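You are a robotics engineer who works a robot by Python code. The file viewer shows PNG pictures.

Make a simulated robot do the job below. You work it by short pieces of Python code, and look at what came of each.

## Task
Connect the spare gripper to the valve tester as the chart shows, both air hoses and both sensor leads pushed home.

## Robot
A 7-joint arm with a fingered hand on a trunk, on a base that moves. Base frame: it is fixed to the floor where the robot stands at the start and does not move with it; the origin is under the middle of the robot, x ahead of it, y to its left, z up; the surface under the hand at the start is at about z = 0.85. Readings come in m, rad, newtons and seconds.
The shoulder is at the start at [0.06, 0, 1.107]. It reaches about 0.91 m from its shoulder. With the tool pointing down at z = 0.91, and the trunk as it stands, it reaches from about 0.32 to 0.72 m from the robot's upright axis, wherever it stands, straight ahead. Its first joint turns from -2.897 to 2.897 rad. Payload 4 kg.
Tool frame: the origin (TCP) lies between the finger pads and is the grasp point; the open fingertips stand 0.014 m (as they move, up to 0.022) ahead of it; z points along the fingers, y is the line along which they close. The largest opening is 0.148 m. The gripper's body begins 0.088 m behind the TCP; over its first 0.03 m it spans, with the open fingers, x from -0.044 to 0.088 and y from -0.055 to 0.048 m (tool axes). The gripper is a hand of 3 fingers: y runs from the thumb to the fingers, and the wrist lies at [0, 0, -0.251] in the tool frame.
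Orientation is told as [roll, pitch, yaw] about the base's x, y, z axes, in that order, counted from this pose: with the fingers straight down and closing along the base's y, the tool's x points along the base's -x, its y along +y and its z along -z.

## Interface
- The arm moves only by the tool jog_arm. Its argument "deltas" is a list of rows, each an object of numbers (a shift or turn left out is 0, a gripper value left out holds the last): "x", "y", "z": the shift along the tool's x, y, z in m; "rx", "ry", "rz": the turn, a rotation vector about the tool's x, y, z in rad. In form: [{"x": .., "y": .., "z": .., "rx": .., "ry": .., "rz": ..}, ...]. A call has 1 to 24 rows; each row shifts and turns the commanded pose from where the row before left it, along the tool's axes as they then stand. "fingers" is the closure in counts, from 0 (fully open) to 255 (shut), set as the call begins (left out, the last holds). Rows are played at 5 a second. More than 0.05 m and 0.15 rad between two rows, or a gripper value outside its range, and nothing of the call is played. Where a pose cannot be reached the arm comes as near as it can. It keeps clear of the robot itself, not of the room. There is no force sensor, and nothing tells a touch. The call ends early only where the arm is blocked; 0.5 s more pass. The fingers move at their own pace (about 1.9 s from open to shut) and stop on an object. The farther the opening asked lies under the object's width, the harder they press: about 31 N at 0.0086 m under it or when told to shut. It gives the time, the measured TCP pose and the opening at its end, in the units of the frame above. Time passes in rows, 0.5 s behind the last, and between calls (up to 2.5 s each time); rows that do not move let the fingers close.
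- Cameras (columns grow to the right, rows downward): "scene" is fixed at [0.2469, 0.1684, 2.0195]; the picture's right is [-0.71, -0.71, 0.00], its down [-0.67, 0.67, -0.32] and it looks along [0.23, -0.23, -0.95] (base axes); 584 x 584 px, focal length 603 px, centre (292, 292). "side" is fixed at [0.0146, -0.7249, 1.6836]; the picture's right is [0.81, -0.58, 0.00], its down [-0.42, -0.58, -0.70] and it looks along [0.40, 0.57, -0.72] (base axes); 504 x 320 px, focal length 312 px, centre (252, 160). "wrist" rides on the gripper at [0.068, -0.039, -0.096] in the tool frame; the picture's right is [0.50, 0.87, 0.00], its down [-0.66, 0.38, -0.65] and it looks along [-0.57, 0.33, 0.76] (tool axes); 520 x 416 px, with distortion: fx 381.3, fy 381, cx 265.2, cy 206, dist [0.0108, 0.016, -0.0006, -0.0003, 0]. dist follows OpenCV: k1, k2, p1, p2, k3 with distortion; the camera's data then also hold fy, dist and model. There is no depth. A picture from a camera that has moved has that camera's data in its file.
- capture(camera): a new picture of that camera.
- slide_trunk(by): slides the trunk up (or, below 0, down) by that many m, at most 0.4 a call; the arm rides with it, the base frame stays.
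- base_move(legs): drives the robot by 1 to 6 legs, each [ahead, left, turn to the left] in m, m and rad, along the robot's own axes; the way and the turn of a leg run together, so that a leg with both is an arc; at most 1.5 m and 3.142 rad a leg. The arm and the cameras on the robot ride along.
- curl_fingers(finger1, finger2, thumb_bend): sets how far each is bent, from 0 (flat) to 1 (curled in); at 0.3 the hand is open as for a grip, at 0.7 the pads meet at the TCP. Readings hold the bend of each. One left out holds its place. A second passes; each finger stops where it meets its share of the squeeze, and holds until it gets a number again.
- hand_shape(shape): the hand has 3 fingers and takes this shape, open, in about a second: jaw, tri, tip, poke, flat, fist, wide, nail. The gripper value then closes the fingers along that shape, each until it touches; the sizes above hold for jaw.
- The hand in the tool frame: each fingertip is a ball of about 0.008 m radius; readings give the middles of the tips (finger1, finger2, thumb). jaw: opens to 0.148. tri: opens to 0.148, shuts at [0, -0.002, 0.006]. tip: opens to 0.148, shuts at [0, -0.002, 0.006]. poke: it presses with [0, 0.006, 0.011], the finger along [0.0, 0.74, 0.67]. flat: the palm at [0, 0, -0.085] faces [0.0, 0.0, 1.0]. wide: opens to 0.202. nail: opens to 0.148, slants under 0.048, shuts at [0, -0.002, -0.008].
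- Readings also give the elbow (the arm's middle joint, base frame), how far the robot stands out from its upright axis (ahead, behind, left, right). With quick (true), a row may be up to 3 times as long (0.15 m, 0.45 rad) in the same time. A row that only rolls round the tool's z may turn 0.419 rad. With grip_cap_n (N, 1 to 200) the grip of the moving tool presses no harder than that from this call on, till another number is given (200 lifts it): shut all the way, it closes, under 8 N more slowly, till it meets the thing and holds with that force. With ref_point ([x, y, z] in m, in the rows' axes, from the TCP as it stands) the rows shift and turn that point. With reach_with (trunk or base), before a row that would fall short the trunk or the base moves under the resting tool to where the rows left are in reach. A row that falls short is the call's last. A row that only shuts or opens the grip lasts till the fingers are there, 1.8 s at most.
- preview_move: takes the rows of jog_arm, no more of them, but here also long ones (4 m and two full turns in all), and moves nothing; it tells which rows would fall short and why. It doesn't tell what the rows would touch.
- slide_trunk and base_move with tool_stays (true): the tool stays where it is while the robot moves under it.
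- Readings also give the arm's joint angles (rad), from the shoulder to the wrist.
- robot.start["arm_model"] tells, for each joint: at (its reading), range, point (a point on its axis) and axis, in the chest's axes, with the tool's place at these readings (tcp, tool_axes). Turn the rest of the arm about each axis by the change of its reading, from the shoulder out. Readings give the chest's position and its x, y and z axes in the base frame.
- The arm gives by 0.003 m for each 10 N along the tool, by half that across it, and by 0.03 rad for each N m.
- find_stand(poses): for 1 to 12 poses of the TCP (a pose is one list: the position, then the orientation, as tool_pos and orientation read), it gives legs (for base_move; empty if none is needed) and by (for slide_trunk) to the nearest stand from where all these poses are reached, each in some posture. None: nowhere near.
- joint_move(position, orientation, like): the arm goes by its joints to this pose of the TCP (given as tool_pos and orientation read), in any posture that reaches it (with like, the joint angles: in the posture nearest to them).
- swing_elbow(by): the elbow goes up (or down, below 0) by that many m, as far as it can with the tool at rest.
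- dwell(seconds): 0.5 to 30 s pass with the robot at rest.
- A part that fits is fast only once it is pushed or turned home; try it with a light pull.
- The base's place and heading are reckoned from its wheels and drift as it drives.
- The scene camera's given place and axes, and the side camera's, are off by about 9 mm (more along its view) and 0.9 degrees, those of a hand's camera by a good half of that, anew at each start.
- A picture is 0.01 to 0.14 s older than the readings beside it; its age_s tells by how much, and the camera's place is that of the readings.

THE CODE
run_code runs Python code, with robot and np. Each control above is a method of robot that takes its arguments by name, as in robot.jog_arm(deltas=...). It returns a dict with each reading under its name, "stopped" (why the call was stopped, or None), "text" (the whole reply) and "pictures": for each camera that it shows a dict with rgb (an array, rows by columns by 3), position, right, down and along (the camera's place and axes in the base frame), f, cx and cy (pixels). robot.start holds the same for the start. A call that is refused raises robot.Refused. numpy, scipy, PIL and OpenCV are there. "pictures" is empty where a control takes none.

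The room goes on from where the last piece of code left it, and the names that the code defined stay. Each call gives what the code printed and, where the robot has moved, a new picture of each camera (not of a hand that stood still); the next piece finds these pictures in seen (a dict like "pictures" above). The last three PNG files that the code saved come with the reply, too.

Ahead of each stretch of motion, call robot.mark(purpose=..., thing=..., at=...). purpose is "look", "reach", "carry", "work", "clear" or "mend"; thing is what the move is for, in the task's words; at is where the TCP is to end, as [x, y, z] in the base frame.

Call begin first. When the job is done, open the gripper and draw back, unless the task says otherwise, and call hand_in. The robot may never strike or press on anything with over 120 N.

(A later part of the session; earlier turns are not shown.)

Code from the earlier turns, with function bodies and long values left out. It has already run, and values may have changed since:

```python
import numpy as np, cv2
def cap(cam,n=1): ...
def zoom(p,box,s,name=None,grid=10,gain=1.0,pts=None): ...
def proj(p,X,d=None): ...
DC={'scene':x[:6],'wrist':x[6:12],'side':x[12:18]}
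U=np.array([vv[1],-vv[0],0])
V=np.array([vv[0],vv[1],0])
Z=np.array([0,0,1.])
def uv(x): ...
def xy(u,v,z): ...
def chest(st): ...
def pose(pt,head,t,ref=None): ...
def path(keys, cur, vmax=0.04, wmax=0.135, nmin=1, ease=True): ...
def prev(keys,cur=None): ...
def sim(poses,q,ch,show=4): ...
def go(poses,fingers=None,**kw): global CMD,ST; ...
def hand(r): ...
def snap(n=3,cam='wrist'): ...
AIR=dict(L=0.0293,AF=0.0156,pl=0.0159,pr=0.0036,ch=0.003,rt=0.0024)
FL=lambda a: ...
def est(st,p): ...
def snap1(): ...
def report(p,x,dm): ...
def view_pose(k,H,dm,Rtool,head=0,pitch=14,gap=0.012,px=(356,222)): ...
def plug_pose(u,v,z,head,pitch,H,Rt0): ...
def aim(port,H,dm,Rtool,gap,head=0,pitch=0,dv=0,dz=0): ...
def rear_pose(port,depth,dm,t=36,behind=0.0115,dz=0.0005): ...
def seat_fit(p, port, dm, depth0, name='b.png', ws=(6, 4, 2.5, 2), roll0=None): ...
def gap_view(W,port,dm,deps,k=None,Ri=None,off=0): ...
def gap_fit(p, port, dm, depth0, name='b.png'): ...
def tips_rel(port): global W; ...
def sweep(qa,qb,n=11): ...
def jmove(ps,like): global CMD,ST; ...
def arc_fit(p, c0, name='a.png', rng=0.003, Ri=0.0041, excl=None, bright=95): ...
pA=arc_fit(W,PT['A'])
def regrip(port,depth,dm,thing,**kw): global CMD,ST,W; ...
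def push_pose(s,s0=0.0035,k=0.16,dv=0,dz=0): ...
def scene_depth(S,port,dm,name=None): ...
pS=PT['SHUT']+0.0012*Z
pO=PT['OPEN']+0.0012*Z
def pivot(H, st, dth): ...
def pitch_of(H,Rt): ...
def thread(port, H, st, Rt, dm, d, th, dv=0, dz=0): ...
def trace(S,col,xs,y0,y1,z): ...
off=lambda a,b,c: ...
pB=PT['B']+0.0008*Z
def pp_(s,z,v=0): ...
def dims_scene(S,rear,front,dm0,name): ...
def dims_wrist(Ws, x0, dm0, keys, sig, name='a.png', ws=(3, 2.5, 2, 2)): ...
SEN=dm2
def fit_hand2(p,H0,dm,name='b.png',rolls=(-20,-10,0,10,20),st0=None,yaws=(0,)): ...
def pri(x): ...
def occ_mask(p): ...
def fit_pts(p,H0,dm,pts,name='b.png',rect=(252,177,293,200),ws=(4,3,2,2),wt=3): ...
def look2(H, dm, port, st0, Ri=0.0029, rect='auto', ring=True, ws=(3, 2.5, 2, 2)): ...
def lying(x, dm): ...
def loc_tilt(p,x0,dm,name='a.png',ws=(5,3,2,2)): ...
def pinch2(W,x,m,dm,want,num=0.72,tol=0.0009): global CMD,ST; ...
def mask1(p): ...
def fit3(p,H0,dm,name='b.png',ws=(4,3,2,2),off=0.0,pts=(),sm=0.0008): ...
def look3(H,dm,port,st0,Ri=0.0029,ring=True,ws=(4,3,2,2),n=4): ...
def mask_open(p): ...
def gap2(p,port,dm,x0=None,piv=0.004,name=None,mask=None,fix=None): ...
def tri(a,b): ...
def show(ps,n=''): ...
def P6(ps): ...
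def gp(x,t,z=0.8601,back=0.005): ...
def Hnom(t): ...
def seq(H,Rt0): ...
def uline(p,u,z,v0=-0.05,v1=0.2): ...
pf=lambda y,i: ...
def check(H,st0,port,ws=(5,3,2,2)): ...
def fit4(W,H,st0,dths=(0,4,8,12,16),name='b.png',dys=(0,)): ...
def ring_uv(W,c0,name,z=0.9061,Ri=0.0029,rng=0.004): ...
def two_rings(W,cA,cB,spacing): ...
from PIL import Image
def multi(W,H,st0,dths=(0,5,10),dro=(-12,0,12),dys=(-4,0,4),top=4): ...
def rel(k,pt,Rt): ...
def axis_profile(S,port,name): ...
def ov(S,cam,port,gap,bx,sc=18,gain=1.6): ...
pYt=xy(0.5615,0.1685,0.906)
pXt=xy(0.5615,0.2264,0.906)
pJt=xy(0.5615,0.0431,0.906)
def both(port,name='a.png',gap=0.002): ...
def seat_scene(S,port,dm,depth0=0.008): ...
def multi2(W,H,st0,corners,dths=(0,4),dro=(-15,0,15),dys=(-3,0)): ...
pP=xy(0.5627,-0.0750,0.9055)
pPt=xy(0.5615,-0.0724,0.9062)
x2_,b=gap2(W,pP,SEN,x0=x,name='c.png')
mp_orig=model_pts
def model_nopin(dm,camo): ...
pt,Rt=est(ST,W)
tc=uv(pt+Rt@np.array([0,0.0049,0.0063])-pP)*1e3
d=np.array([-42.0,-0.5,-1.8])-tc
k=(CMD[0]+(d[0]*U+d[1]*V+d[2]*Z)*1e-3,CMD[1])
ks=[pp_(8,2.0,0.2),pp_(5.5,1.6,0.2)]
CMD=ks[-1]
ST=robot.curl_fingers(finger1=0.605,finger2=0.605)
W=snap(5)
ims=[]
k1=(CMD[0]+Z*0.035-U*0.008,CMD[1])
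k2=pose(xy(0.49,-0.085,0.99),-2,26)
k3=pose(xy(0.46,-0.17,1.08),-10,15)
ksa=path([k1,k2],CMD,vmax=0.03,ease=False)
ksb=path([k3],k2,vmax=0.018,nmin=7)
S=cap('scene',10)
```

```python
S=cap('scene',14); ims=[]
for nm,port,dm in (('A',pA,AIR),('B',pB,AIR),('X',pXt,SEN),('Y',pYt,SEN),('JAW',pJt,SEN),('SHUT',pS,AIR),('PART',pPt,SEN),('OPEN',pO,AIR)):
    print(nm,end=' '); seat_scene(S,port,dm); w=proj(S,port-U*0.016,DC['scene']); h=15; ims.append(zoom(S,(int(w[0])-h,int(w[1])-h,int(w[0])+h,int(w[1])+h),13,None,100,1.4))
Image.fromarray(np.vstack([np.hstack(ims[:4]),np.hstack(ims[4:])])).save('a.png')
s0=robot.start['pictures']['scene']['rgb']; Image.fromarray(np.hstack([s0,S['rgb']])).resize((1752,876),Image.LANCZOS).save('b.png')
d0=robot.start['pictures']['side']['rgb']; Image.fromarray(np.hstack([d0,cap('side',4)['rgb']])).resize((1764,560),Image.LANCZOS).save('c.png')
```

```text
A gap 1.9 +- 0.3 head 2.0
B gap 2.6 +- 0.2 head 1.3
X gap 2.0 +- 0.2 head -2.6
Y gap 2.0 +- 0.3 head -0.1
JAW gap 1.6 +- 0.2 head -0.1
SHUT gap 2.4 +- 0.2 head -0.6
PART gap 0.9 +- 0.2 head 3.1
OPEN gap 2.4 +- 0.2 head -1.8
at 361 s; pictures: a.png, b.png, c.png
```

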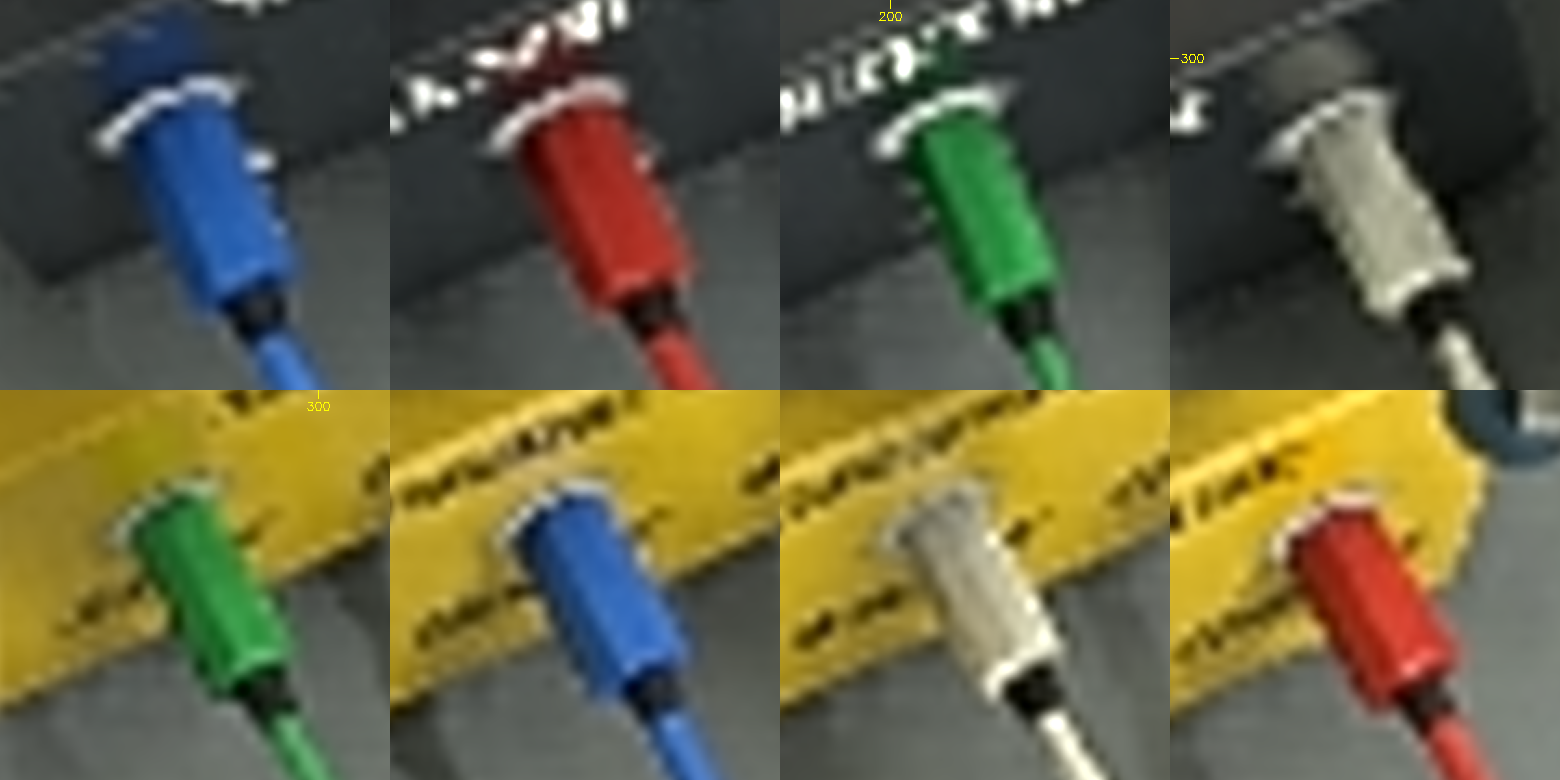

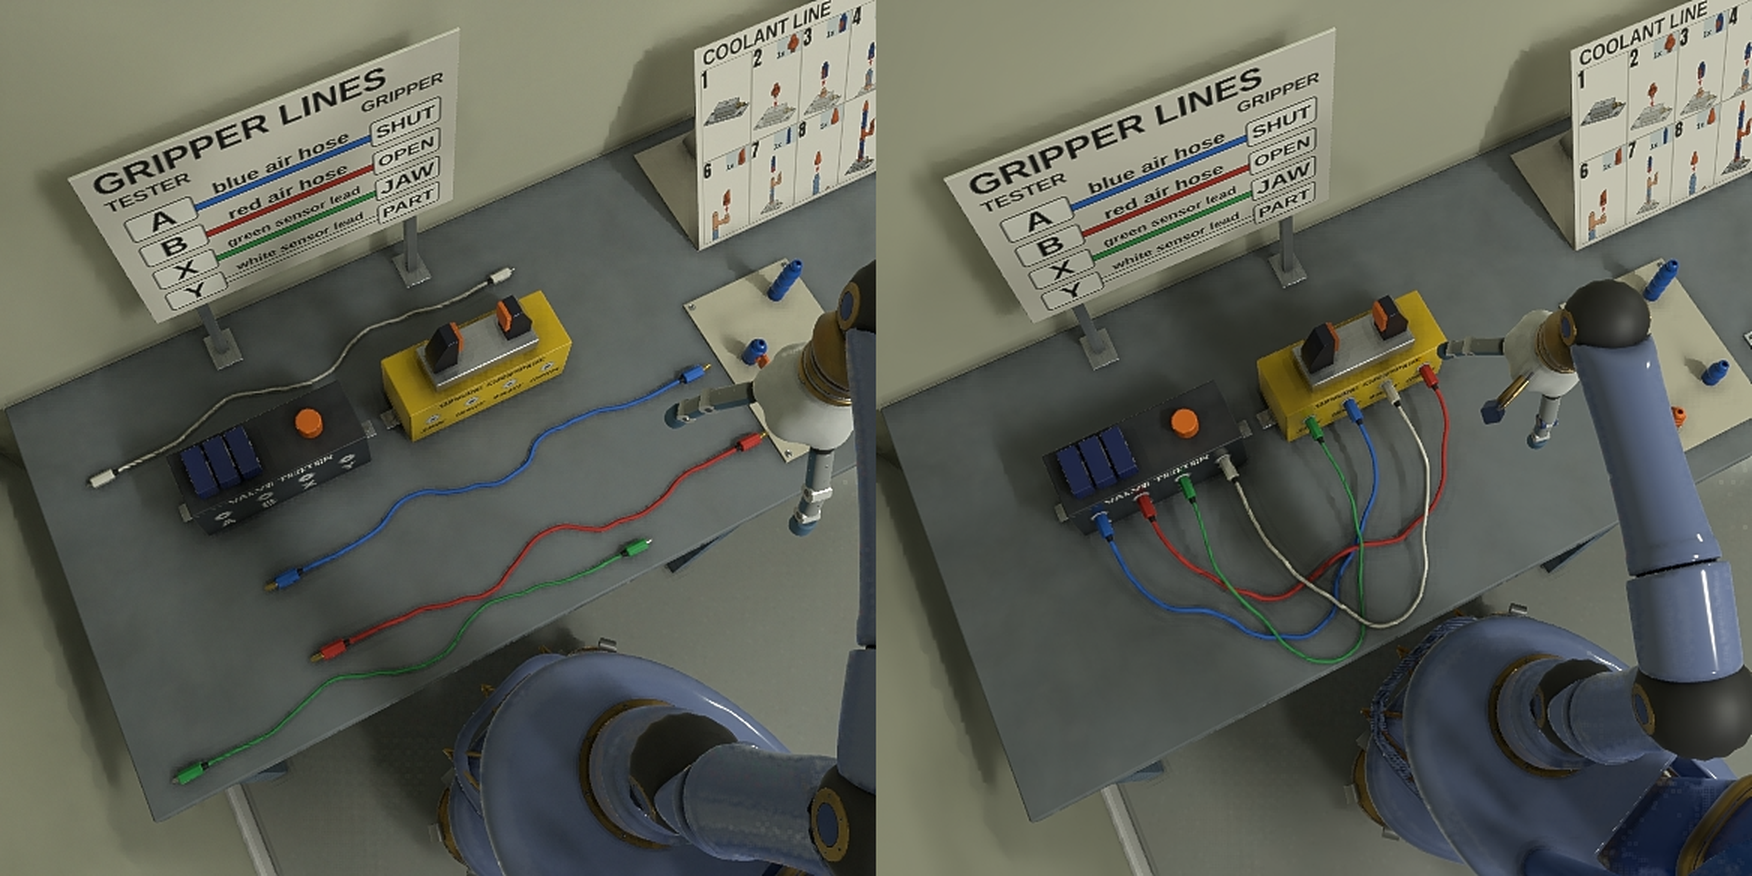

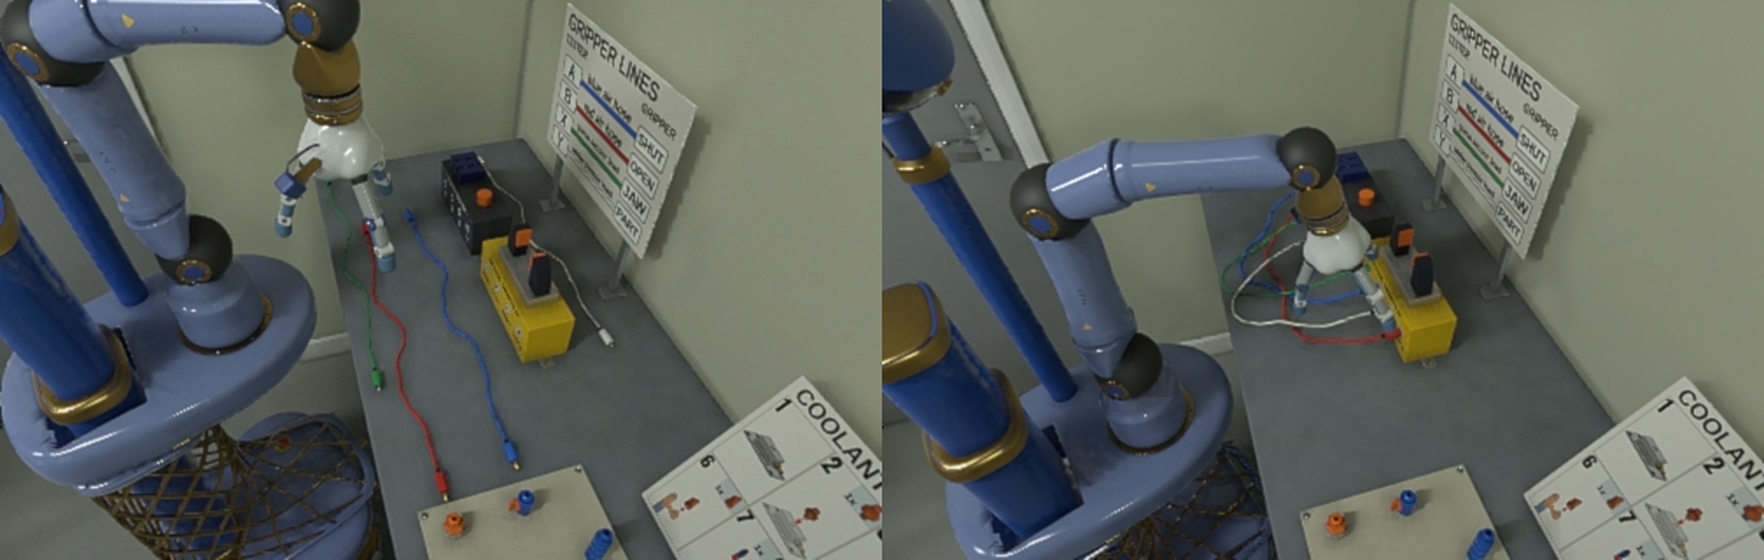

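Request:
hand_in()

```text
Handed in.
```

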